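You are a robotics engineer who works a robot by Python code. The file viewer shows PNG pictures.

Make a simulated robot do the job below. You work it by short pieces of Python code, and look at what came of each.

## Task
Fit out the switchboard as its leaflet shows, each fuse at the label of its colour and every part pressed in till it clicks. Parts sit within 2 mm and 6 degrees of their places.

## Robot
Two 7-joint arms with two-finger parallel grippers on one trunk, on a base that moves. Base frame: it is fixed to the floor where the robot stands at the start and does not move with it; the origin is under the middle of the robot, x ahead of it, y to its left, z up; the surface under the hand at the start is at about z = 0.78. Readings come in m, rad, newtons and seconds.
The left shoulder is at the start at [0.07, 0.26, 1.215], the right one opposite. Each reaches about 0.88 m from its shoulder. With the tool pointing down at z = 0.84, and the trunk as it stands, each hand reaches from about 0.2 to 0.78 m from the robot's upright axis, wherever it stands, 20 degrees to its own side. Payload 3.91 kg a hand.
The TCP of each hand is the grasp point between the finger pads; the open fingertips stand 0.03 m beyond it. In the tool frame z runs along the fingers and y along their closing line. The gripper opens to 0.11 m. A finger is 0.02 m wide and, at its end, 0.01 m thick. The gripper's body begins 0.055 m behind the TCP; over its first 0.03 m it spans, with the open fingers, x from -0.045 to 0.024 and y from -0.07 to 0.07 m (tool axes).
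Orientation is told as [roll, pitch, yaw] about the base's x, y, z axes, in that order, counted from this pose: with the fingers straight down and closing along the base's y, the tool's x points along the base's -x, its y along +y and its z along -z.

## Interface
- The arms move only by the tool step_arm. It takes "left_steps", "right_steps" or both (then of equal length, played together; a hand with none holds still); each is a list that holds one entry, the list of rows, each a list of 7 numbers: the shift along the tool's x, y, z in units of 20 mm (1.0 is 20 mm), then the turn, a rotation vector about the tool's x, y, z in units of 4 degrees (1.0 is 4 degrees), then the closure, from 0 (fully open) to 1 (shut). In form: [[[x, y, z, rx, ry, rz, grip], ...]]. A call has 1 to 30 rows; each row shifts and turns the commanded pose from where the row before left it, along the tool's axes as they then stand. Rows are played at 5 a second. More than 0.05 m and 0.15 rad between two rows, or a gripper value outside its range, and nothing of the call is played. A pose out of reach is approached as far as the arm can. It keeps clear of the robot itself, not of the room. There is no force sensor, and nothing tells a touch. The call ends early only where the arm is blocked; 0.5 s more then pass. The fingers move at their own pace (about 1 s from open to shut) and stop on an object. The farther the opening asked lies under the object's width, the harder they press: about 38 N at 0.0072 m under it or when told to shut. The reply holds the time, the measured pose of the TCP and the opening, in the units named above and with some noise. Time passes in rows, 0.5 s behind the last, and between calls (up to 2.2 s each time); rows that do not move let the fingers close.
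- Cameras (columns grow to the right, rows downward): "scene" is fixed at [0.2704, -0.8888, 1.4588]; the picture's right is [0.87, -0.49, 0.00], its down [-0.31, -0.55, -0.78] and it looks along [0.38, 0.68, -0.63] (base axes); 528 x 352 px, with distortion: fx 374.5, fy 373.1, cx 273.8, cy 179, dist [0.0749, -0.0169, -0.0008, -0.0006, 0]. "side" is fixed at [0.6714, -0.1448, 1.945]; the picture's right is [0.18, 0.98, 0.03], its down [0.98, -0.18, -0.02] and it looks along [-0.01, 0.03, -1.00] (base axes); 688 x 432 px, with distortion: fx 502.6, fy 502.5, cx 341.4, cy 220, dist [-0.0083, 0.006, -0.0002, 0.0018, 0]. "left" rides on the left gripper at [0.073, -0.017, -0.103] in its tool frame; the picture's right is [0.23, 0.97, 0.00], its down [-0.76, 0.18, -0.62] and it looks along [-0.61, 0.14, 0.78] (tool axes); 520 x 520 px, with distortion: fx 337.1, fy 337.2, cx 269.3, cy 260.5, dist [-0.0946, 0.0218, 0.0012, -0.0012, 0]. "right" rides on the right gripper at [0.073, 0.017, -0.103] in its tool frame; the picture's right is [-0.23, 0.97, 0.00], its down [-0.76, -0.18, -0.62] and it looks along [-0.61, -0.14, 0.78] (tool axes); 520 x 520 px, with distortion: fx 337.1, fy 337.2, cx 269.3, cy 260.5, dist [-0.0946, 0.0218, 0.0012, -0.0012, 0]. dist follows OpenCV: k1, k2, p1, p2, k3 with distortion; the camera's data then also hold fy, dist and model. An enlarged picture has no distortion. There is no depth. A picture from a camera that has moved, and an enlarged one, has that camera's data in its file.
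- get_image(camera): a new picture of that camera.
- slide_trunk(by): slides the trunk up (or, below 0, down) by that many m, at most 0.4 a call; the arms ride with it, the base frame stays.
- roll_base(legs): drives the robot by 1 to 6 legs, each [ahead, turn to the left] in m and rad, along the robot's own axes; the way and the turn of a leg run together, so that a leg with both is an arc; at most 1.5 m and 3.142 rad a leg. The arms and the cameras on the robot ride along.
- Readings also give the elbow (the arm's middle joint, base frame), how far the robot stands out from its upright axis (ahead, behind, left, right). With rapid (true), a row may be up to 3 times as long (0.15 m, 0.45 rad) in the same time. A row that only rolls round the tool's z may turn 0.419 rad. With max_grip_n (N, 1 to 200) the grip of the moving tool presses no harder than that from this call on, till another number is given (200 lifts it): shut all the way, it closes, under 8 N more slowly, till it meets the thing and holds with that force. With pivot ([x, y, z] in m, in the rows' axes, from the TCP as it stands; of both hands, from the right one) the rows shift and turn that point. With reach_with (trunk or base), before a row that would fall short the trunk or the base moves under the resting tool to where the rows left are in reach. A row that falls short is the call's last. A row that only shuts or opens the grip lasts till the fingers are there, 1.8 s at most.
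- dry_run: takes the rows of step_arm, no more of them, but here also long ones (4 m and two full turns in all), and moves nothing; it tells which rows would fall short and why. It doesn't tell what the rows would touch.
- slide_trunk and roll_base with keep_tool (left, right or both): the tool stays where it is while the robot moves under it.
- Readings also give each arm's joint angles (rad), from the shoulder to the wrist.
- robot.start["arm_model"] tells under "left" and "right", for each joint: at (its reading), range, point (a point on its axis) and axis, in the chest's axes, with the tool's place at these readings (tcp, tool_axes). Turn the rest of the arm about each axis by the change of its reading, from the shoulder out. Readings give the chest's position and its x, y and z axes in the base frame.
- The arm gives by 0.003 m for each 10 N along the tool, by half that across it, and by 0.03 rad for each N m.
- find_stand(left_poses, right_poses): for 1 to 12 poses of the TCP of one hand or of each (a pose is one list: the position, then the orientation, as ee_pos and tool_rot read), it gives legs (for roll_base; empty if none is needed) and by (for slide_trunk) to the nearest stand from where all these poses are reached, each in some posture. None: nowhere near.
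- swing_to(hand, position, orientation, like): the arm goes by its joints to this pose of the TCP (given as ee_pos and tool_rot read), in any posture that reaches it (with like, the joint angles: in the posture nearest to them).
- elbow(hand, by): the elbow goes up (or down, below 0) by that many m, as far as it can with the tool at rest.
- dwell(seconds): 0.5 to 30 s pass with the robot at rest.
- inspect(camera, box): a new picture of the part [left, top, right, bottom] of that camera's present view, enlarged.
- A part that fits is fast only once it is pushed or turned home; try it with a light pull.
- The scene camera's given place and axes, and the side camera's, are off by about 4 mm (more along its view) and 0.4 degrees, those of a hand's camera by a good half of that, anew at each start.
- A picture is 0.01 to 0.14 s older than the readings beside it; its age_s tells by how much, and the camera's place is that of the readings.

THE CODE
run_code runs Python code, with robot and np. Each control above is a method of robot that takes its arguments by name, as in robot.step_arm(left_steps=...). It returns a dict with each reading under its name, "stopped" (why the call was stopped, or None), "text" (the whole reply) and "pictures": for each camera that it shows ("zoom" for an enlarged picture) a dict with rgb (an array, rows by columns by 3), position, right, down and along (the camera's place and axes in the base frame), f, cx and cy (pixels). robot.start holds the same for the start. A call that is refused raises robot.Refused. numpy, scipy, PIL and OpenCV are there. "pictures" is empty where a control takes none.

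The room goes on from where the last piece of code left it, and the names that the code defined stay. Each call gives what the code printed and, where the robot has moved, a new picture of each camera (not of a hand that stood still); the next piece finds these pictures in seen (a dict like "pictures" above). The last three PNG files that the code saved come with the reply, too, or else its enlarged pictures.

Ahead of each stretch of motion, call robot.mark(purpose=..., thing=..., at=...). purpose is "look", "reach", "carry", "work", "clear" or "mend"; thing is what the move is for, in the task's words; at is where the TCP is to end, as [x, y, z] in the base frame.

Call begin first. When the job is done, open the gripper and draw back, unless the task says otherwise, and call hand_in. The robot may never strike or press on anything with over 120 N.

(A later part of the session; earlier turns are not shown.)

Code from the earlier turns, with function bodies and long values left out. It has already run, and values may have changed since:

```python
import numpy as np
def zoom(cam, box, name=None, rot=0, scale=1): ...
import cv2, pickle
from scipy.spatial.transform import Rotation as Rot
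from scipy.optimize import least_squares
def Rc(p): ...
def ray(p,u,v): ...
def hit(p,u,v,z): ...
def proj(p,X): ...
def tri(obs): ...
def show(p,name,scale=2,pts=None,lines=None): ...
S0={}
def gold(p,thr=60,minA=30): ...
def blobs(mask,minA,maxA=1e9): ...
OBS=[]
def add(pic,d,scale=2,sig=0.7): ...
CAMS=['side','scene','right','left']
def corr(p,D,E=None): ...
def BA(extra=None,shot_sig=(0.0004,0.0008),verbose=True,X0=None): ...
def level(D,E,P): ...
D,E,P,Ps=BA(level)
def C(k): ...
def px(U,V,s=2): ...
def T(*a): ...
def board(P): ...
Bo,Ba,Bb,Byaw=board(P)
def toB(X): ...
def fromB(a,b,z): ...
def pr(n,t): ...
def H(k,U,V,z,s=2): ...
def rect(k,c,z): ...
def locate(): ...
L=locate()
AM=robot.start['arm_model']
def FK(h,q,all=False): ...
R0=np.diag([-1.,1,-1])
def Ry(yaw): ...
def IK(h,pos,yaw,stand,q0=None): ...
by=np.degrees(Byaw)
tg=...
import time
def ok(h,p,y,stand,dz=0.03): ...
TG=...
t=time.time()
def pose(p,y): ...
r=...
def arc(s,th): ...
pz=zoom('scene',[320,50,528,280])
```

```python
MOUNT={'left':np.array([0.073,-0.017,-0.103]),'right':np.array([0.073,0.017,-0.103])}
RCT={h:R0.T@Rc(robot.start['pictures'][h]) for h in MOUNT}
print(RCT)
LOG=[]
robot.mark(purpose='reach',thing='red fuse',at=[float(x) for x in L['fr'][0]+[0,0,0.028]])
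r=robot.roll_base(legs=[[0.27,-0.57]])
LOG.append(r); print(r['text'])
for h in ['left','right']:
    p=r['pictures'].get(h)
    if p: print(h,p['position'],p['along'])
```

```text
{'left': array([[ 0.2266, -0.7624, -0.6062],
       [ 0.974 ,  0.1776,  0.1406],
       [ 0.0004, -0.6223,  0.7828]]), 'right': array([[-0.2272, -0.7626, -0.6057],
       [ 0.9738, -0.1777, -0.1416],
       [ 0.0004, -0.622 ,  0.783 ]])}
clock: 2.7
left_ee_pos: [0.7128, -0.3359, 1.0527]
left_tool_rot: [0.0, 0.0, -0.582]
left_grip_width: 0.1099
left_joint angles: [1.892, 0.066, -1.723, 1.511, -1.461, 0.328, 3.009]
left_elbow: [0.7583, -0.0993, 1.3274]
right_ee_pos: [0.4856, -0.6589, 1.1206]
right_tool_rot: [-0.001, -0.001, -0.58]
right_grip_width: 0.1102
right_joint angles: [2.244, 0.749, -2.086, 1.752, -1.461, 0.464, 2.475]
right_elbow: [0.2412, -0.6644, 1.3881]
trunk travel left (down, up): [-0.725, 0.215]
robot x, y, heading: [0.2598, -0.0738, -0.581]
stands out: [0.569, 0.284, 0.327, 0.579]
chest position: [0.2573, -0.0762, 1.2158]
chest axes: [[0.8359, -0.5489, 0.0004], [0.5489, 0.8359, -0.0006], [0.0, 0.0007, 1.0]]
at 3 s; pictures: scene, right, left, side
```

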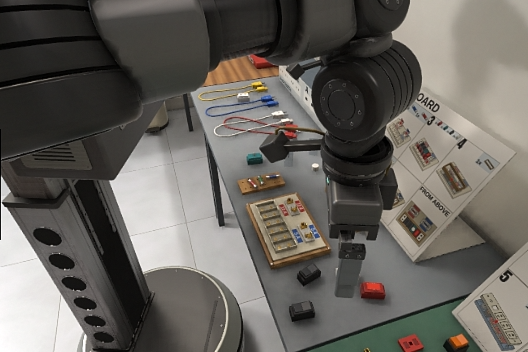

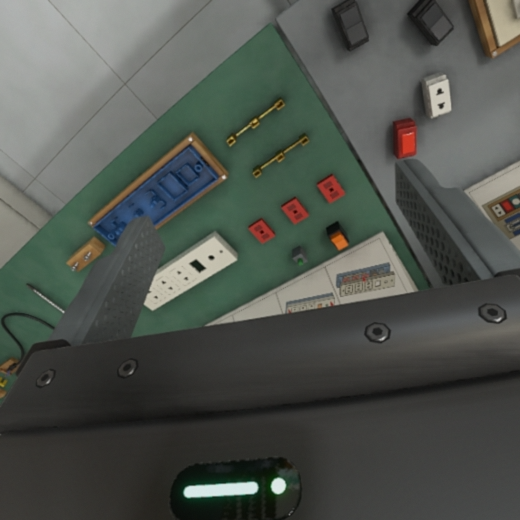

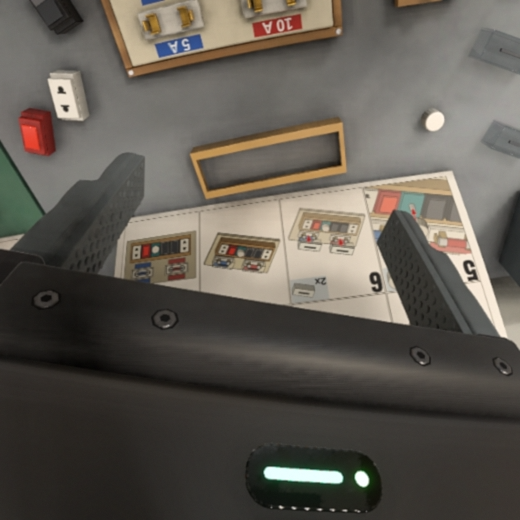

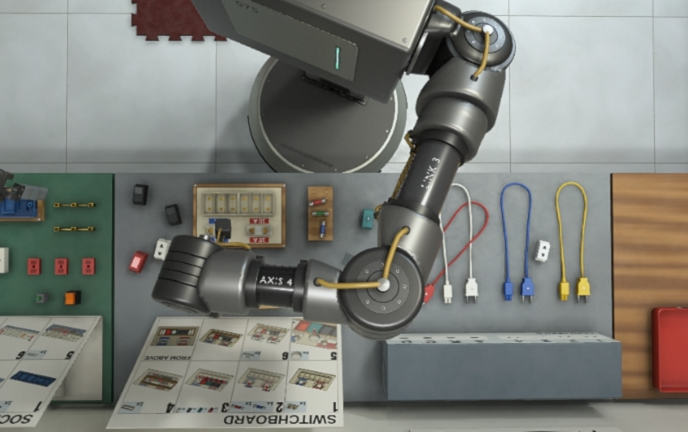

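```python
SHOT={'left':1,'right':1}
def campose(h):
    p=robot.get_image(camera=h)['pictures'][h]; return p
def tool_from_cam(p):
    h=p['cam']; R=Rc(p)@RCT[h].T; U,_,Vt=np.linalg.svd(R); R=U@Vt
    return np.array(p['position'])-R@MOUNT[h],R
def rpy(R): return Rot.from_matrix(R@R0.T).as_euler('xyz')
def projraw(p,X):
    X=np.atleast_2d(X); c=(X-np.array(p['position']))@Rc(p)
    uv,_=cv2.projectPoints(c.astype(float),np.zeros(3),np.zeros(3),np.array([[p['f'],0,p['cx']],[0,p['fy'],p['cy']],[0,0,1]]),np.array(p['dist'],float))
    return uv[:,0]
def Z(cam,X=None,w=100,box=None,name=None,scale=2):
    if box is None:
        p=campose(cam); p['cam']=cam; u,v=projraw(corr(p,D),X)[0]; Hh,W=p['rgb'].shape[:2]; hh=w*Hh/W
        u=min(max(u,w/2),W-w/2); v=min(max(v,hh/2),Hh-hh/2); box=[int(u-w/2),int(v-hh/2),int(u+w/2),int(v+hh/2)]
    p=zoom(cam,box); p['cam']=cam; p['shot']=cam+str(SHOT.get(cam,0))
    if name: show(p,name,scale)
    return p
def ortho(p,X,half,res,ax=None):
    a,b=(Ba,Bb) if ax is None else ax
    n=int(half/res); g=np.arange(-n,n+1)*res
    W=np.array(X)[None,None]-g[:,None,None]*a[None,None]-g[None,:,None]*b[None,None]   # up = a, left = b
    uv=proj(p,W.reshape(-1,3)).reshape(2*n+1,2*n+1,2).astype(np.float32)
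    inside=(uv[...,0].min()>0 and uv[...,1].min()>0 and uv[...,0].max()<p['rgb'].shape[1]-1 and uv[...,1].max()<p['rgb'].shape[0]-1)
    return cv2.remap(p['rgb'],uv[...,0],uv[...,1],cv2.INTER_CUBIC),inside
def match(p,ref,X,half=0.005,search=0.004,res=0.0001):
    pc=corr(p,D,E); t,_=ortho(corr(ref,D,E),X,half,res); s,_=ortho(pc,X,half+search,res)
    if (np.array(X)-pc['position'])@pc['along']<=0 or not ortho(pc,X,half,res*10)[1]: return None
    m=cv2.matchTemplate(cv2.GaussianBlur(s,(0,0),2).astype(np.float32),cv2.GaussianBlur(t,(0,0),1).astype(np.float32),cv2.TM_CCOEFF_NORMED)
    i,j=np.unravel_index(m.argmax(),m.shape); n=(m.shape[0]-1)/2
    if i in(0,m.shape[0]-1) or j in (0,m.shape[1]-1): return None
    di=0.5*(m[i-1,j]-m[i+1,j])/(m[i-1,j]-2*m[i,j]+m[i+1,j]); dj=0.5*(m[i,j-1]-m[i,j+1])/(m[i,j-1]-2*m[i,j]+m[i,j+1])
    off=-(i+di-n)*res*Ba-(j+dj-n)*res*Bb
    return proj(pc,np.array(X)+off)[0],float(m[i,j]),np.array([off@Ba,off@Bb])*1000
REF={}
for n in P:
    if n[0]=='p' and n!='pin': REF[n]=(S0['side_board'],0.0055)
    if n in('sRn','sLn','sRf','sLf'): REF[n]=(S0['side_board'],0.003)
REF['w_hn']=(S0['side_wr'],0.006);REF['w_hf']=(S0['side_wr'],0.006)
# label centres as new planar marks
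for n,(U,V) in {'Lbn':(425,517),'Lbf':(425,743),'Lrn':(911,516),'Lrf':(911,742)}.items():
    P[n]=H('side_board',U,V,.8010); REF[n]=(S0['side_board'],0.0065); add('side_board',{n:(U,V)},2,0.3)
def auto(p,names=None,thr=0.8,commit=True,search=0.004):
    out={}
    for n in (names or REF):
        ref,half=REF[n]; m=match(p,ref,P[n],half,search)
        if m is None or m[1]<thr: continue
        dist=np.linalg.norm(P[n]-p['position']); sig=max(0.3,0.00008*p['f']/dist)
        out[n]=(np.round(m[2],2).tolist(),round(m[1],2))
        if commit: OBS.append((n,p,m[0][0],m[0][1],sig))
    print(p['shot'],out); return out
auto(S0['scene_board'],['Lbn','Lbf','Lrn','Lrf']);auto(S0['right_board'],['Lbn','Lbf','Lrn','Lrf'])
l1a=Z('left',box=[100,0,350,100],name='a.png'); l1b=Z('left',box=[180,70,360,250],name='b.png'); l1c=Z('left',box=[10,40,130,160])
r1a=Z('right',box=[380,0,520,140],name='c.png')
auto(l1a);auto(l1c);auto(r1a)
for p in (l1a,r1a):
    t,R=tool_from_cam(p); print(t,rpy(R))
```

```text
scene0 {'Lbn': ([0.15, 0.34], 0.98), 'Lbf': ([0.12, 0.29], 0.98), 'Lrn': ([0.04, 0.34], 0.98), 'Lrf': ([0.04, 0.32], 0.98)}
right0 {'Lbn': ([0.12, 0.01], 0.99), 'Lbf': ([0.09, -0.02], 0.98), 'Lrn': ([0.08, 0.02], 0.99), 'Lrf': ([0.03, -0.01], 0.98)}
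left1 {'sLf': ([-0.81, 0.03], 0.95), 'sRf': ([-1.12, 0.86], 0.93), 'Lbf': ([-0.97, 0.8], 0.99), 'Lrf': ([-0.81, 0.37], 0.99)}
left1 {'w_hn': ([-1.35, 1.31], 1.0), 'w_hf': ([-1.35, 1.14], 1.0)}
right1 {'sRf': ([-2.76, -2.17], 0.85), 'w_hn': ([-2.96, -2.39], 1.0), 'w_hf': ([-2.71, -2.06], 1.0)}
[ 0.7139 -0.3331  1.0522] [-0.0006  0.0004 -0.5809]
[ 0.4841 -0.6588  1.1204] [ 0.0007 -0.002  -0.5811]
at 3 s; pictures: a.png, b.png, c.png
```

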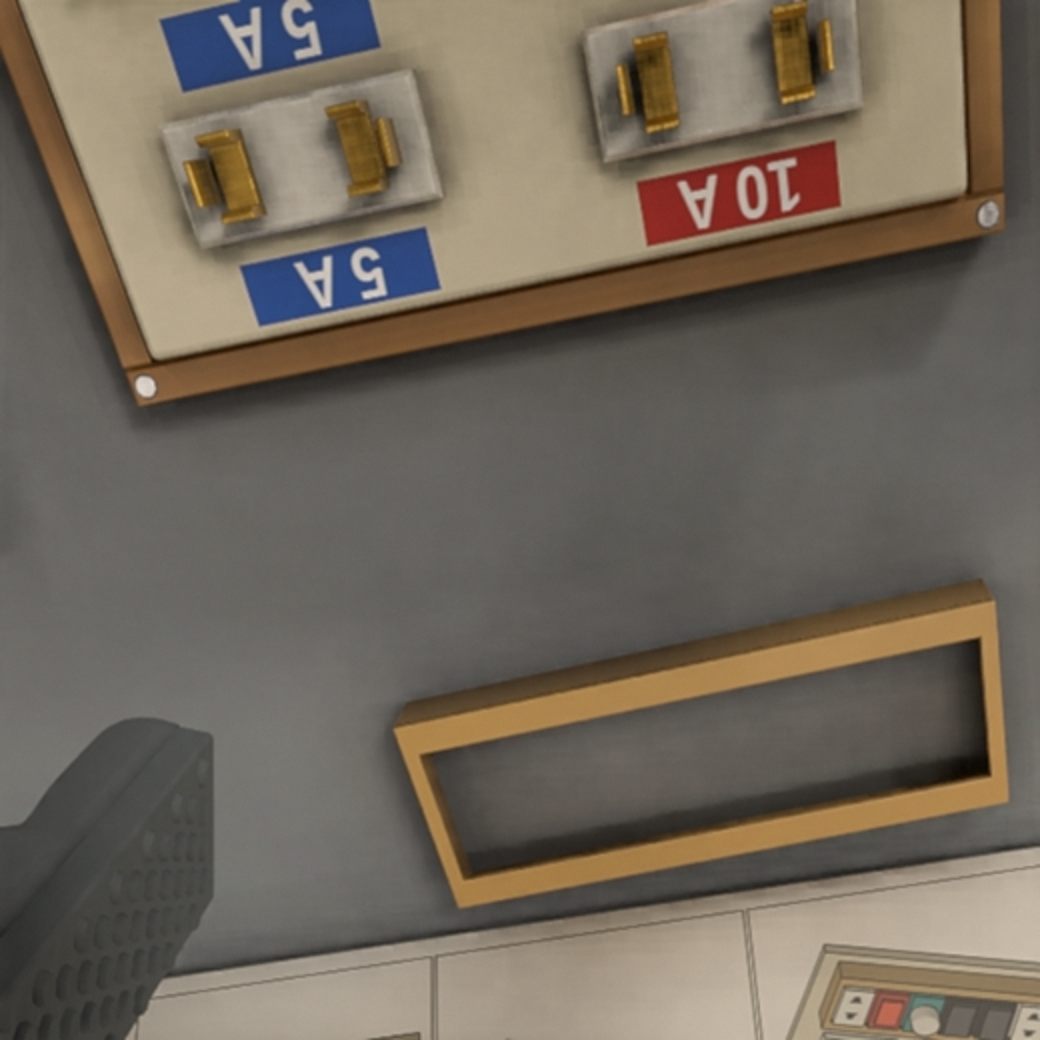

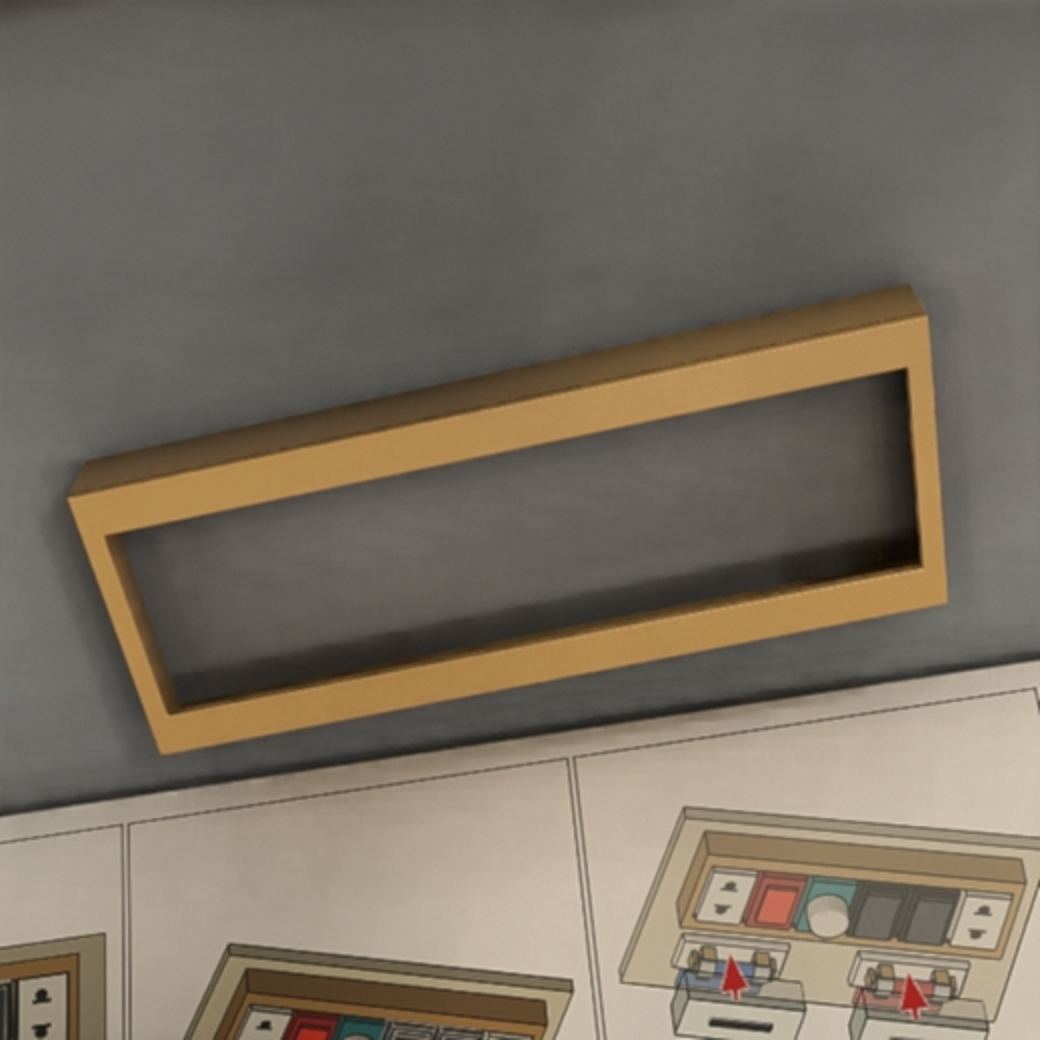

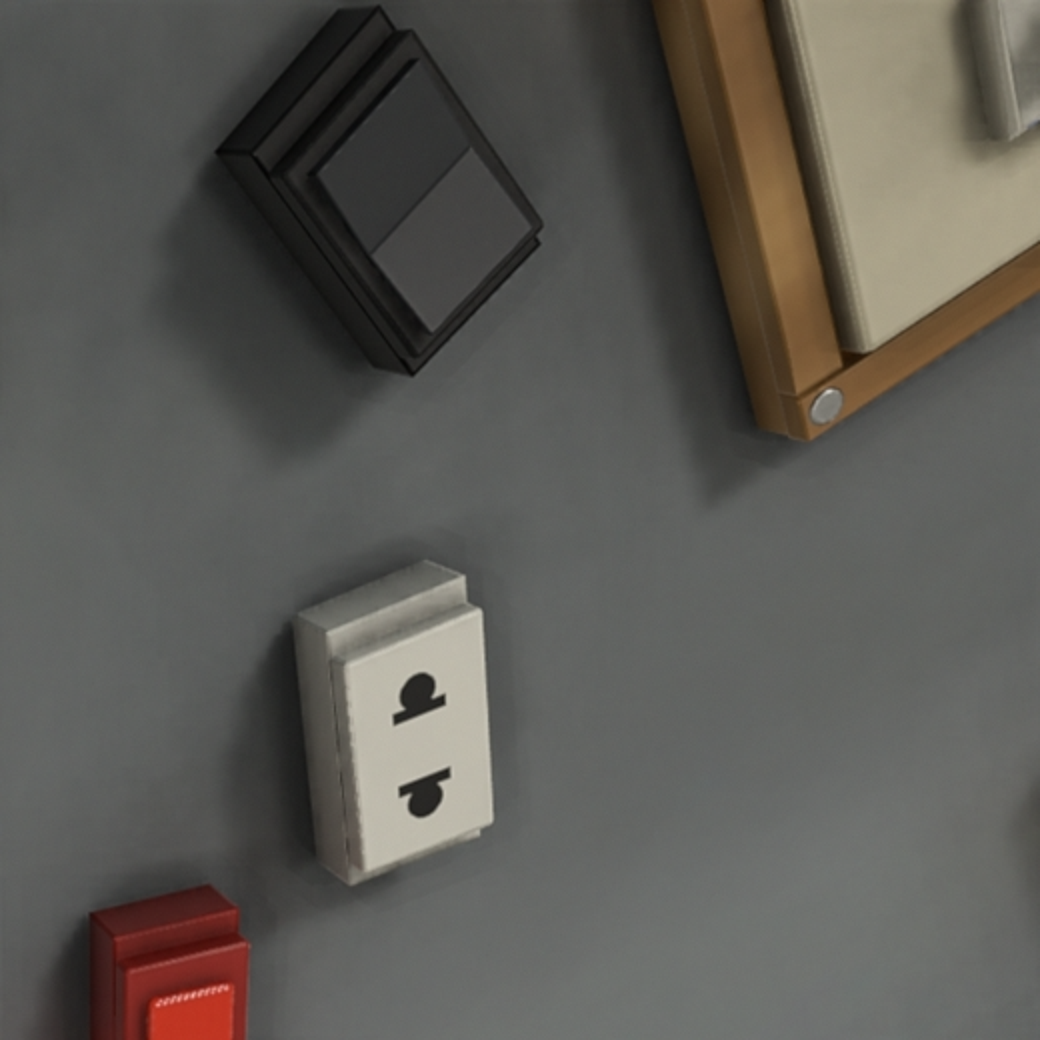

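```python
add(l1b,{'f_nR':(67,498),'f_nL':(929,316),'f_fR':(161,755),'f_fL':(947,602),'fi_nR':(106,536),'fi_nL':(906,368),'fi_fR':(170,714),'fi_fL':(922,566)})
add(r1a,{'w_nR':(344,663),'w_nL':(482,608),'w_fR':(364,869),'w_fL':(494,824)},2,1.0)
FL1=Z('left',box=[75,145,165,235],name='a.png'); FL2=Z('left',box=[365,200,455,290],name='b.png')
FS=Z('scene',box=[305,235,395,305],name='c.png',scale=2.5)
```

```text
at 3 s; pictures: a.png, b.png, c.png
```

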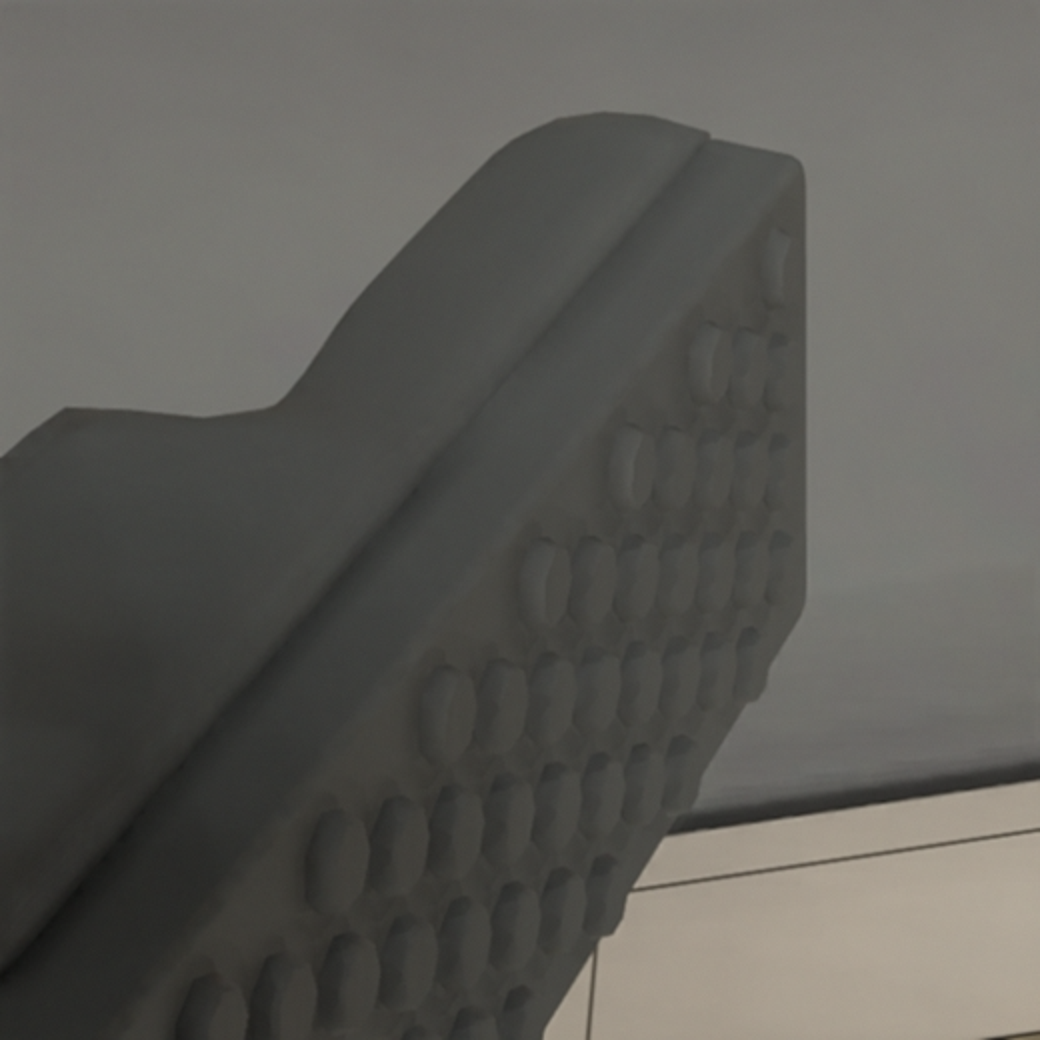

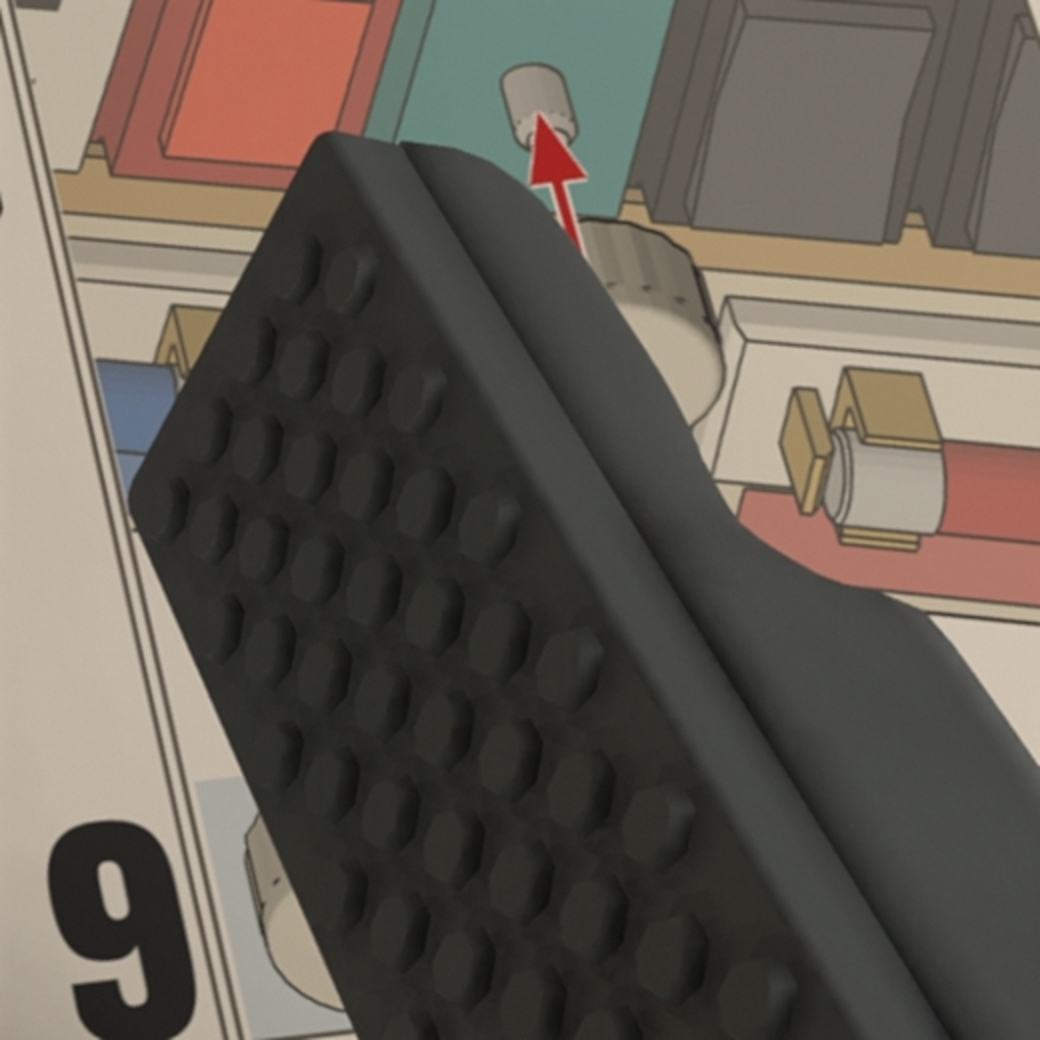

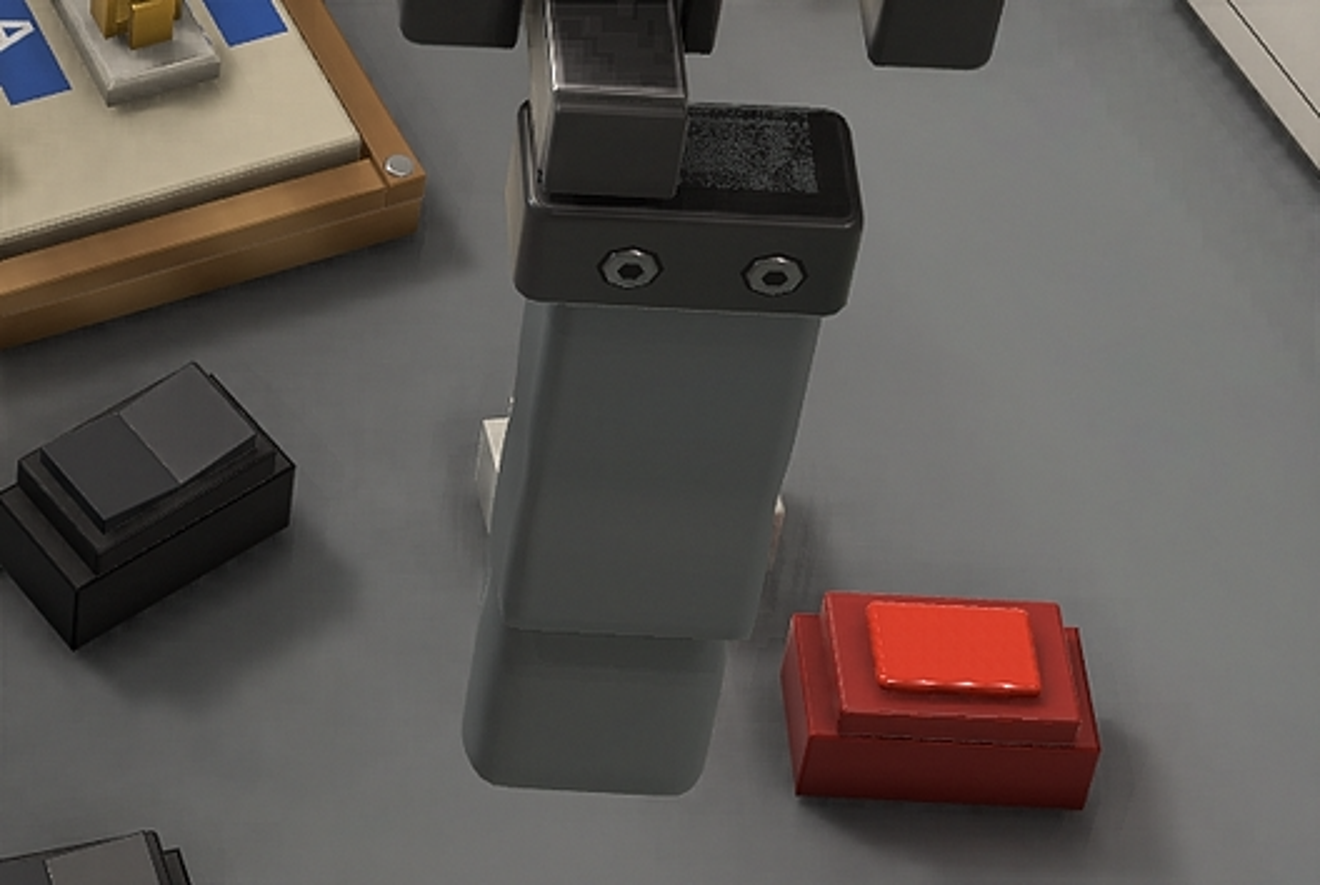

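```python
FR1=Z('right',box=[95,205,185,295],name='a.png'); FR2=Z('right',box=[380,150,470,240],name='b.png')
```

```text
at 3 s; pictures: a.png, b.png
```

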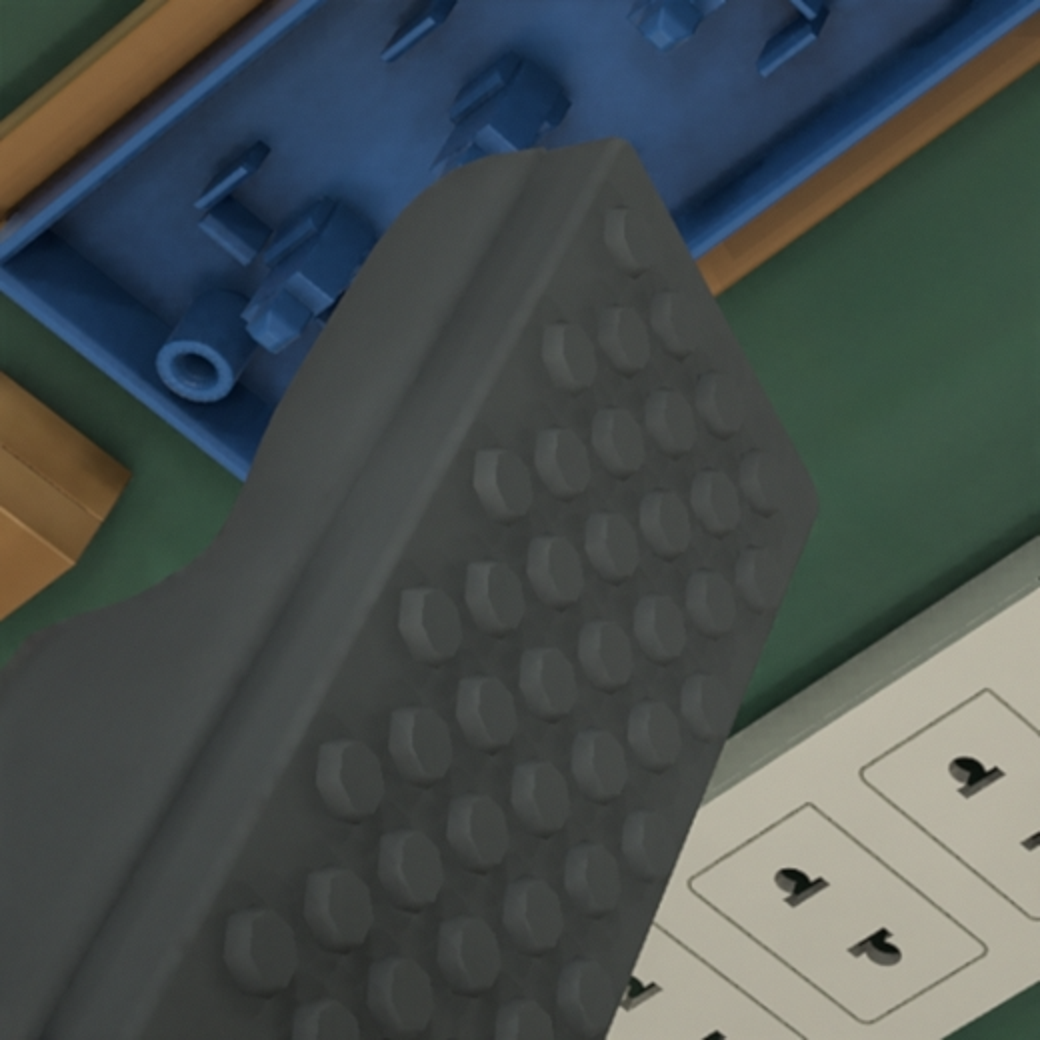

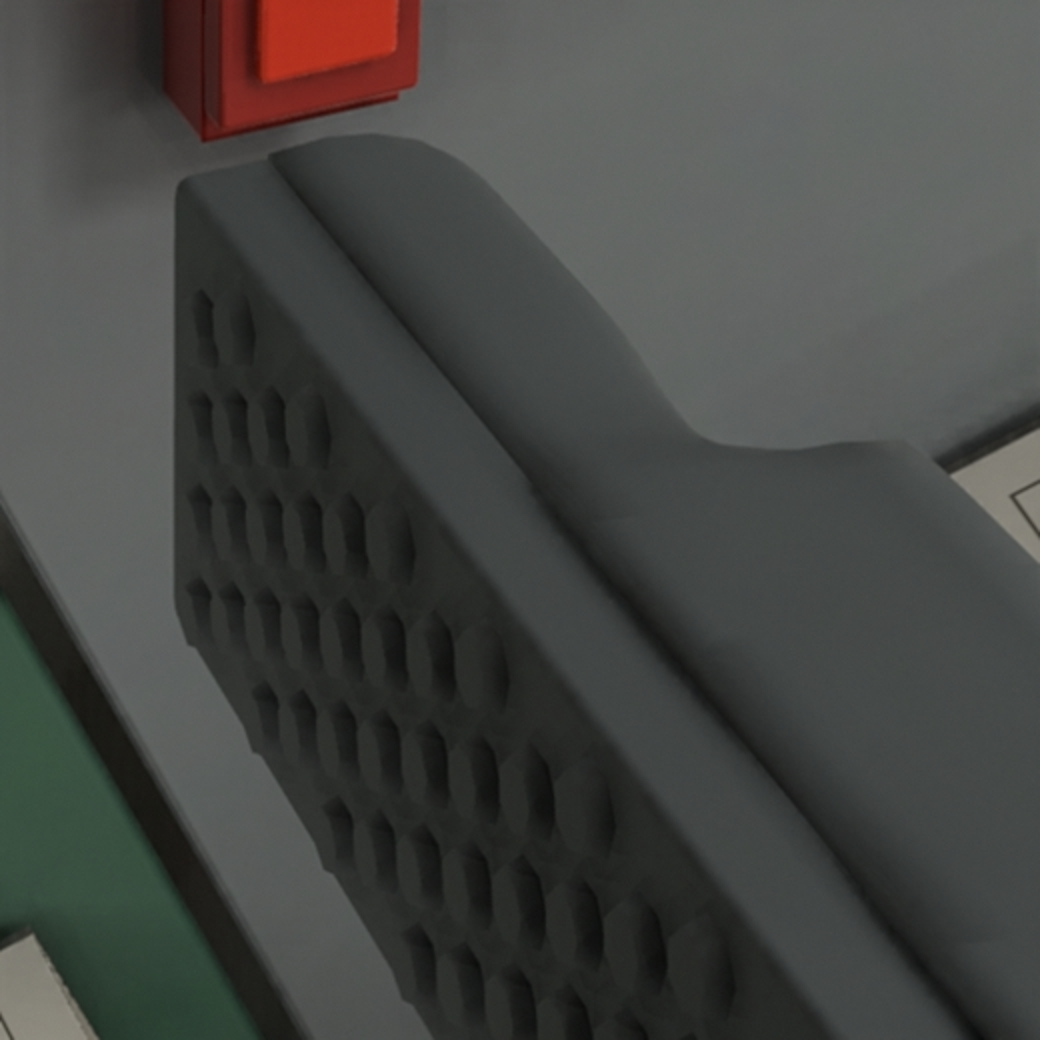

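```python
MOUNT={'left':np.array([0.0731,-0.0169,-0.103]),'right':np.array([0.0731,0.0169,-0.103])}
for h in RCT:
    U_,_,Vt_=np.linalg.svd(RCT[h]); RCT[h]=U_@Vt_
# nominal axes: mirror images of each other
Mx=np.diag([1,-1,1.]);Mc=np.diag([-1,1,1.])
avg=(RCT['left']+Mx@RCT['right']@Mc)/2; U_,_,Vt_=np.linalg.svd(avg); RCT['left']=U_@Vt_; RCT['right']=Mx@RCT['left']@Mc
print(RCT['left'])
def toolpic(p):
    q=dict(p); h=p['cam']; q['position']=MOUNT[h].copy(); q['right'],q['down'],q['along']=RCT[h].T; q['shot']=None; return q
FING=[]
def addf(p,U,V,sx,sy,w,s=2,sig=2.0): FING.append((toolpic(p),)+px(U,V,s)+(sx,sy,w,sig))
addf(FL1,804,157,1,-1,.11);addf(FL1,806,608,-1,-1,.11);addf(FL2,326,128,1,1,.11);addf(FL2,126,499,-1,1,.11)
addf(FR1,626,135,1,-1,.11);addf(FR1,821,500,-1,-1,.11);addf(FR2,176,179,1,1,.11);addf(FR2,175,613,-1,1,.11)
def TP(h,p,U,V,z=None,y=None,x=None,s=2):
    q=corr(toolpic(p),D); d=ray(q,*px(U,V,s)); o=q['position']
    k,val=(2,z) if z is not None else ((1,y) if y is not None else (0,x))
    return o+d*(val-o[k])/d[k]
for p,u,v,sx,sy,w,sg in FING:
    print(p['cam'],sx,sy,hit(corr(p,D),u,v,0.03)*1000, hit(p,u,v,0.03)*1000)
```

```text
[[ 0.2269 -0.7625 -0.6059]
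 [ 0.9739  0.1776  0.1411]
 [ 0.     -0.6221  0.7829]]
left 1 -1 [ 10.6992 -54.7613  30.    ] [ 12.1517 -55.2894  30.    ]
left -1 -1 [ -8.637  -54.6801  30.    ] [ -7.0994 -55.2456  30.    ]
left 1 1 [10.93  56.651 30.   ] [12.2173 55.5817 30.    ]
left -1 1 [-8.4508 56.5548 30.    ] [-7.0596 55.4446 30.    ]
right 1 -1 [  9.0163 -55.6104  30.    ] [  8.7148 -55.1866  30.    ]
right -1 -1 [-10.1775 -55.5622  30.    ] [-10.456  -55.0983  30.    ]
right 1 1 [ 9.4531 55.3783 30.    ] [ 9.2212 55.8471 30.    ]
right -1 1 [-9.7866 55.4183 30.    ] [-10.001   55.8887  30.    ]
at 3 s; pictures: none, as the robot has not moved
```

```python
from scipy.sparse import lil_matrix
SH={}   # shot -> given tool pose, prior mean of the error
def reg(p,r):
    h=p['cam']; t,R=tool_from_cam(p); ee=np.array(r[h+'_ee_pos']); Re=Rot.from_euler('xyz',r[h+'_tool_rot']).as_matrix()@R0
    SH[p['shot']]=dict(t=t,R=R,mean=np.concatenate([(ee-t)/2,Rot.from_matrix(Re@R.T).as_rotvec()/2]),ee=ee,Re=Re)
reg(S0['left_fuse'],robot.start);reg(S0['right_board'],robot.start);reg(l1a,LOG[0]);reg(r1a,LOG[0])
def toolpose(s,E):
    e=E.get(s,SH[s]['mean']); return SH[s]['t']+e[:3],Rot.from_rotvec(e[3:]).as_matrix()@SH[s]['R']
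def corr(p,D,E=None):
    h=p['cam']; d=D[h]; q=dict(p)
    if h in MOUNT and p.get('shot') in SH:
        t,Rt=toolpose(p['shot'],E if E is not None else {}); R=Rt@RCT[h]; pos=t+Rt@MOUNT[h]
    else:
        R=Rc(p); U,_,Vt=np.linalg.svd(R); R=U@Vt; pos=np.array(p['position'])
    q['position']=pos+R@d[:3]; q['right'],q['down'],q['along']=(R@Rot.from_rotvec(d[3:]).as_matrix()).T
    return q
XF=[(S0['scene_finger'],)+px(360,454,2.5)+('right0',1,1,.11,0.6),(S0['scene_finger'],)+px(470,426,2.5)+('right0',-1,1,.11,0.6)]
FG=np.array([.0097,.0004,.0298])
def BA(verbose=True):
    global D,E,P,Ps,FG,Bo,Ba,Bb,Byaw,by
    names=sorted({o[0] for o in OBS}); names=[n for n in names if len({o[1]['shot'] for o in OBS if o[0]==n})>=2]; ob=[o for o in OBS if o[0] in names]
    shots=sorted({o[1]['shot'] for o in ob if o[1]['cam'] in MOUNT}|{x[3] for x in XF}); ix={n:i for i,n in enumerate(names)}
    Xi=np.array([P[n] if n in P else tri([(corr(o[1],D,E),o[2],o[3]) for o in ob if o[0]==n])[0] for n in names])
    groups={}
    for o in ob: groups.setdefault(id(o[1]),[]).append(o)
    G=[(g[0][1],np.array([ix[o[0]] for o in g]),np.array([[o[2],o[3]] for o in g]),np.array([o[4] for o in g])) for g in groups.values()]
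    def unpack(x):
        D={c:x[6*i:6*i+6] for i,c in enumerate(CAMS)}; k=27
        E={s:x[k+6*i:k+6*i+6] for i,s in enumerate(shots)}; k+=6*len(shots)
        return D,E,x[24:27],x[k:].reshape(-1,3)
    def f(x):
        D,E,fg,X=unpack(x); r=[]
        for p,i,uv,s in G: r.append(((proj(corr(p,D,E),X[i])-uv)/s[:,None]).ravel())
        for p,u,v,sx,sy,w,sg in FING: r.append((proj(corr(p,D),[sx*fg[0],sy*(w/2+fg[1]),fg[2]])[0]-[u,v])/sg)
        for p,u,v,s,sx,sy,w,sg in XF:
            t,R=toolpose(s,E); r.append((proj(corr(p,D),t+R@[sx*fg[0],sy*(w/2+fg[1]),fg[2]])[0]-[u,v])/sg)
        r.append((fg-[.0097,.0004,.0298])/[.0002,.0002,.00015])
        for c in CAMS: r.append(D[c]/(np.array([.003,.003,.006,.005,.005,.005]) if c in('side','scene') else np.array([.0016,.0016,.002,.003,.003,.003])))
        for s in shots: r.append((E[s]-SH[s]['mean'])/np.repeat([.0007,.0008],3))
        r.append(level(D,E,{n:X[ix[n]] for n in names}))
        return np.concatenate(r)
    x0=np.concatenate([np.concatenate([D[c] for c in CAMS]),FG]+[E.get(s,SH[s]['mean']) for s in shots]+[Xi.ravel()])
    sol=least_squares(f,x0,x_scale=1e-3,loss='soft_l1',f_scale=2.0,max_nfev=25,ftol=1e-5)
    D,E2,FG,X=unpack(sol.x); E.update(E2); P.update({n:X[ix[n]] for n in names})
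    sd=np.sqrt(np.diag(np.linalg.pinv(sol.jac.T@sol.jac))); Ds,Es,_,Xs=unpack(sd); Ps={n:Xs[ix[n]] for n in names}
    Bo,Ba,Bb,Byaw=board(P); by=np.degrees(Byaw)
    if verbose:
        print('cost',round(sol.cost,1),'n',len(sol.fun),'FG',FG*1000)
        for c in CAMS: print(c,np.round(D[c]*1000,2),'+-',np.round(Ds[c]*1000,2))
        for s in shots: print(s,np.round((E[s]-SH[s]['mean'])*1000,2),'ee-cam',np.round(2000*SH[s]['mean'],1))
        for o in ob:
            e=proj(corr(o[1],D,E),P[o[0]])[0]-o[2:4]
            if np.linalg.norm(e)/o[4]>3: print('resid',o[0],o[1]['shot'],e)
        print('board',Bo,by,'+-',Ps['p2n']*1000,'pitch',np.linalg.norm(P['p0n']-P['p5n'])/5*1000)
def level(D,E,P):
    z=np.array([P[n][2] for n in P if (n[0]=='p' and n!='pin')]); r=list((z-z.mean())/0.0001)
    for g in (['sRn','sLn','sRf','sLf'],['t_nR','t_nL','t_fR','t_fL'],['f_nR','f_nL','f_fR','f_fL'],['Lbn','Lbf','Lrn','Lrf']):
        z=np.array([P[n][2] for n in g]); r+=list((z-z.mean())/0.00015)
    return np.array(r)
t=time.time();BA();print(time.time()-t)
L=locate()
for k,v in L.items(): print(k,v,np.round(toB(v[0]),1))
pr('peg',T(('right_fuse',385,211),('side_fuse',290,167),('scene_fuse',163,513),('left_fuse',221,169)))
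pr('peg',T(('right_fuse',555,201),('side_fuse',436,167),('scene_fuse',135,451),('left_fuse',397,241)))
pr('red body',T(('right_fuse',397,360),('side_fuse',327,292),('scene_fuse',240,471),('left_fuse',241,326)))
pr('green body',T(('right_fuse',400,508),('side_fuse',363,425),('scene_fuse',325,435),('left_fuse',278,471)))
pr('blue body',T(('right_fuse',362,708),('side_fuse',390,615),('scene_fuse',454,397)))
print(P['t_nR'],P['t_fL'])
```

```text
cost 36.1 n 447 FG [ 9.6661  0.5666 29.8004]
side [-1.5  -1.36  2.34  0.81 -2.98  2.41] +- [2.13 2.3  1.62 2.03 1.91 1.06]
scene [-2.08  1.76 -0.06  0.23 -3.76 10.93] +- [1.06 1.03 1.31 1.14 1.27 1.26]
right [-0.24 -0.75 -0.75 -3.26 -2.25  3.95] +- [0.24 0.27 0.44 1.52 1.32 0.92]
left [-0.99  2.06  0.85 -0.43  1.66  0.51] +- [0.31 0.33 0.48 2.   1.71 0.99]
left0 [-0.21 -0.02  0.22  0.07  0.05 -0.29] ee-cam [-0.2 -1.5 -1.9  0.4  2.3  1.3]
left1 [0.15 0.25 0.47 0.08 0.   0.42] ee-cam [-1.1 -2.6  0.5  0.7 -0.6 -0.7]
right0 [-0.17 -0.24 -0.42 -0.13 -0.05 -0.05] ee-cam [-0.4 -2.  -2.3 -0.6 -0.3  0.3]
right1 [ 0.47  0.08 -0.16 -0.03 -0.15 -0.23] ee-cam [ 1.4 -0.1  0.2 -0.7  1.4  1.4]
board [ 0.5717 -0.3378  0.8001] -10.554291770843335 +- [0.5769 0.4609 0.8365] pitch 26.360379392983948
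9.937970161437988
teal (array([ 0.66  , -0.0563,  0.8053]), np.float64(-17.386004776801773), np.float64(36.9), np.float64(21.9)) [ 35.2 292.9 805.3]
w1 (array([ 0.6418, -0.5278,  0.8053]), np.float64(-23.6281071770586), np.float64(37.3), np.float64(22.7)) [ 103.8 -174.   805.3]
red (array([ 0.6591, -0.5863,  0.8053]), np.float64(-32.628959870452704), np.float64(37.1), np.float64(22.4)) [ 131.5 -228.2  805.3]
w2 (array([0.8065, 0.3239, 0.8053]), np.float64(-23.913264596201074), np.float64(37.5), np.float64(23.1)) [109.6 693.5 805.3]
b1 (array([ 0.5094, -0.555 ,  0.8053]), np.float64(-17.305323610122596), np.float64(36.9), np.float64(22.4)) [ -21.4 -225.   805.3]
b2 (array([ 0.5691, -0.4899,  0.8053]), np.float64(3.7855903401065345), np.float64(36.9), np.float64(22.4)) [  25.4 -150.   805.3]
frame (array([ 0.7812, -0.3591,  0.801 ]), np.float64(-8.39943594864456), np.float64(56.7), np.float64(165.8)) [209.9  17.4 801. ]
c1 (array([ 0.7532, -0.1014,  0.804 ]), np.float64(-32.4931717009), np.float64(26.3), np.float64(60.4)) [135.1 265.6 804. ]
c2 (array([ 0.8508, -0.0898,  0.804 ]), np.float64(-34.261733311181175), np.float64(26.3), np.float64(60.7)) [229. 295. 804.]
fr (array([ 0.6011, -0.1623,  0.7955]), np.float64(3.6810701799926235), np.float64(9.7), np.float64(37.4)) [ -3.2 177.9 795.5]
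fb (array([ 0.6639, -0.1619,  0.7955]), np.float64(-18.053592855587347), np.float64(37.9), np.float64(9.6)) [ 58.4 189.8 795.5]
knob (array([ 0.7988, -0.1773,  0.795 ]), 0) [193.8 199.4 795. ]
peg [-27.1 170.9 793.5] [0.2  0.13 0.29 0.06]
peg [-27.1 198.8 793. ] [0.34 0.15 0.3  0.21]
red body [ -3.7 177.5 796.7] [0.67 0.7  0.6  0.75]
green body [ 21.5 184.8 796.4] [0.98 0.68 0.48 0.69]
blue body [ 58.9 189.6 795.3] [0.46 0.55 0.33]
[ 0.5614 -0.1761  0.7896] [ 0.6927 -0.144   0.7896]
at 3 s; pictures: none, as the robot has not moved
```

```python
from scipy.spatial.transform import Slerp
CMD={}
for h in MOUNT:
    t_,R_=toolpose(h+'1',E); CMD[h]=dict(p=t_.copy(),R=Ry(np.degrees(-0.581)),g=0.0)
def G(w): return float(np.clip(1-w/0.11,0,1))
def plan(h,wps,start=None,smooth=True):
    """wps: dicts with p, yaw or R, g, v (m/row), hold (rows). Gives a list of (p,R,g)."""
    c=start or CMD[h]; p0,Ra,g=c['p'].copy(),c['R'].copy(),c['g']; out=[]; seg=[]
    def flush(seg,p0s,R0s):
        if not seg: return []
        if not smooth or len(seg)<3: return seg
        ps=np.array([p0s]*2+[s[0] for s in seg]+[seg[-1][0]]*2); Rs=[R0s]*2+[s[1] for s in seg]+[seg[-1][1]]*2; gs=[s[2] for s in seg]+[seg[-1][2]]*2
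        res=[]
        for i in range(len(seg)+2):
            w=np.array([.25,.5,.25]); res.append((w@ps[i:i+3],Rot.from_matrix(np.array(Rs[i:i+3])).mean(w).as_matrix(),gs[i]))
        return res
    ps,Rs=p0.copy(),Ra.copy()
    for w in wps:
        p1=np.array(w.get('p',p0),float); R1=w['R'] if 'R' in w else (Ry(w['yaw']) if 'yaw' in w else Ra); g=w.get('g',g)
        rv=Rot.from_matrix(R1@Ra.T).as_rotvec(); d=np.linalg.norm(p1-p0)
        n=int(np.ceil(max(d/w.get('v',0.04),np.linalg.norm(rv)/0.145,w.get('n',0))-1e-9))
        for i in range(1,n+1): seg.append((p0+(p1-p0)*i/n,Rot.from_rotvec(rv*i/n).as_matrix()@Ra,g))
        p0,Ra=p1,R1
        if w.get('stop') or w.get('hold'):
            out+=flush(seg,ps,Rs); seg=[]; ps,Rs=p0.copy(),Ra.copy()
            out+=[(p0.copy(),Ra.copy(),g)]*w.get('hold',0)
    return out+flush(seg,ps,Rs)
def rows(h,poses):
    p,R=CMD[h]['p'],CMD[h]['R']; out=[]
    for p1,R1,g in poses:
        out.append([float(x) for x in list(R.T@(p1-p)/0.02)+list(np.degrees(Rot.from_matrix(R.T@R1).as_rotvec())/4)+[g]]); p,R=p1,R1
    return out
LAST={}
def go(left=None,right=None,dry=False,**kw):
    pl={h:plan(h,w) for h,w in (('left',left),('right',right)) if w is not None}
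    n=max(len(v) for v in pl.values())
    for h in pl: pl[h]=pl[h]+[pl[h][-1]]*(n-len(pl[h]))
    assert n<=30,n
    a={h+'_steps':[rows(h,pl[h])] for h in pl}
    if dry:
        r=robot.dry_run(**a); print(n,'rows:',r['text']); return r
    r=robot.step_arm(**a,**kw); LOG.append(r)
    for h in MOUNT: SHOT[h]+=1
    for h in pl: CMD[h]=dict(p=pl[h][-1][0].copy(),R=pl[h][-1][1].copy(),g=pl[h][-1][2])
    if r['stopped']: print('STOPPED',r['stopped'],'\n',r['text'])
    for h in pl:
        Re=Rot.from_euler('xyz',r[h+'_tool_rot']).as_matrix()@R0
        print(h,n,'rows t=%.1f'%r['clock'],'cmd',np.round(toB(CMD[h]['p']),1),'ee-cmd',np.round(toB(r[h+'_ee_pos'])-toB(CMD[h]['p']),1),'rot',np.round(Rot.from_matrix(Re@CMD[h]['R'].T).as_rotvec()*1000,1),'w',r[h+'_grip_width'],'q',r[h+'_joint angles'],'chest z',r['chest position'][2])
    return r
_Z=Z
def Z(cam,X=None,w=100,box=None,name=None,scale=2):
    if cam in MOUNT and cam+str(SHOT[cam]) not in SH:
        p=campose(cam); p['cam']=cam; p['shot']=cam+str(SHOT[cam]); reg(p,LOG[-1])
    return _Z(cam,X,w,box,name,scale)
def mark(purpose,thing,at): robot.mark(purpose=purpose,thing=thing,at=[float(round(x,4)) for x in at])
def up(p,dz): return np.array(p,float)+[0,0,dz]
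def atz(p,z): q=np.array(p,float); q[2]=z; return q
FRg=atz(L['fr'][0],0.823)
wp=[dict(p=atz(FRg,0.89),yaw=L['fr'][1]-90,g=G(0.016)),dict(p=atz(FRg,0.848),v=0.02)]
go(left=wp,dry=True)
```

```text
12 rows: every row is in reach
at 3 s; pictures: scene, side
```

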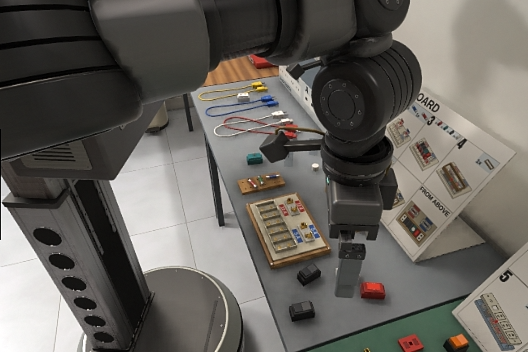

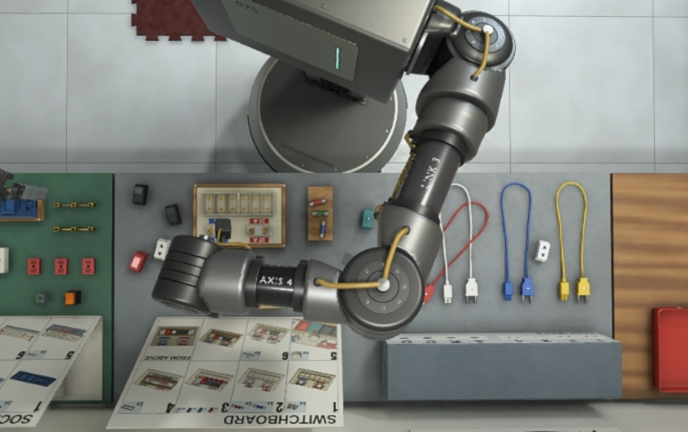

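```python
mark('reach','red fuse',FRg)
r=go(left=wp)
print(r['text'])
la=Z('left',L['fr'][0],w=200,name='a.png'); lb=Z('left',box=[100,200,360,330],name='b.png')
sa=Z('scene',atz(FRg,0.81),w=88,name='c.png',scale=2.5)
```

```text
left 12 rows t=5.4 cmd [ -3.2 177.9 848. ] ee-cmd [-2.  -0.9  0.6] rot [ 2.1 -0.9 -1.5] w 0.0161 q [1.571, 0.178, -2.047, 2.271, -1.194, -0.3, 2.681] chest z 1.2164
clock: 5.4
left_ee_pos: [0.5989, -0.1628, 0.8486]
left_tool_rot: [0.001, 0.002, -1.508]
left_grip_width: 0.0161
left_joint angles: [1.571, 0.178, -2.047, 2.271, -1.194, -0.3, 2.681]
left_elbow: [0.7971, -0.0737, 1.2022]
right_ee_pos: [0.4859, -0.6599, 1.1185]
right_tool_rot: [-0.001, 0.001, -0.58]
right_grip_width: 0.1102
right_joint angles: [2.241, 0.749, -2.087, 1.756, -1.457, 0.461, 2.477]
right_elbow: [0.2433, -0.6649, 1.39]
left joints allow a turn about the tool's z of: [5.585, -0.349]
trunk travel left (down, up): [-0.725, 0.215]
robot x, y, heading: [0.2598, -0.0738, -0.581]
stands out: [0.565, 0.284, 0.381, 0.58]
chest position: [0.2565, -0.0768, 1.2164]
chest axes: [[0.8359, -0.5489, -0.0002], [0.5489, 0.8359, 0.0], [0.0002, -0.0001, 1.0]]
at 5 s; pictures: scene, left, side, a.png, b.png, c.png
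```

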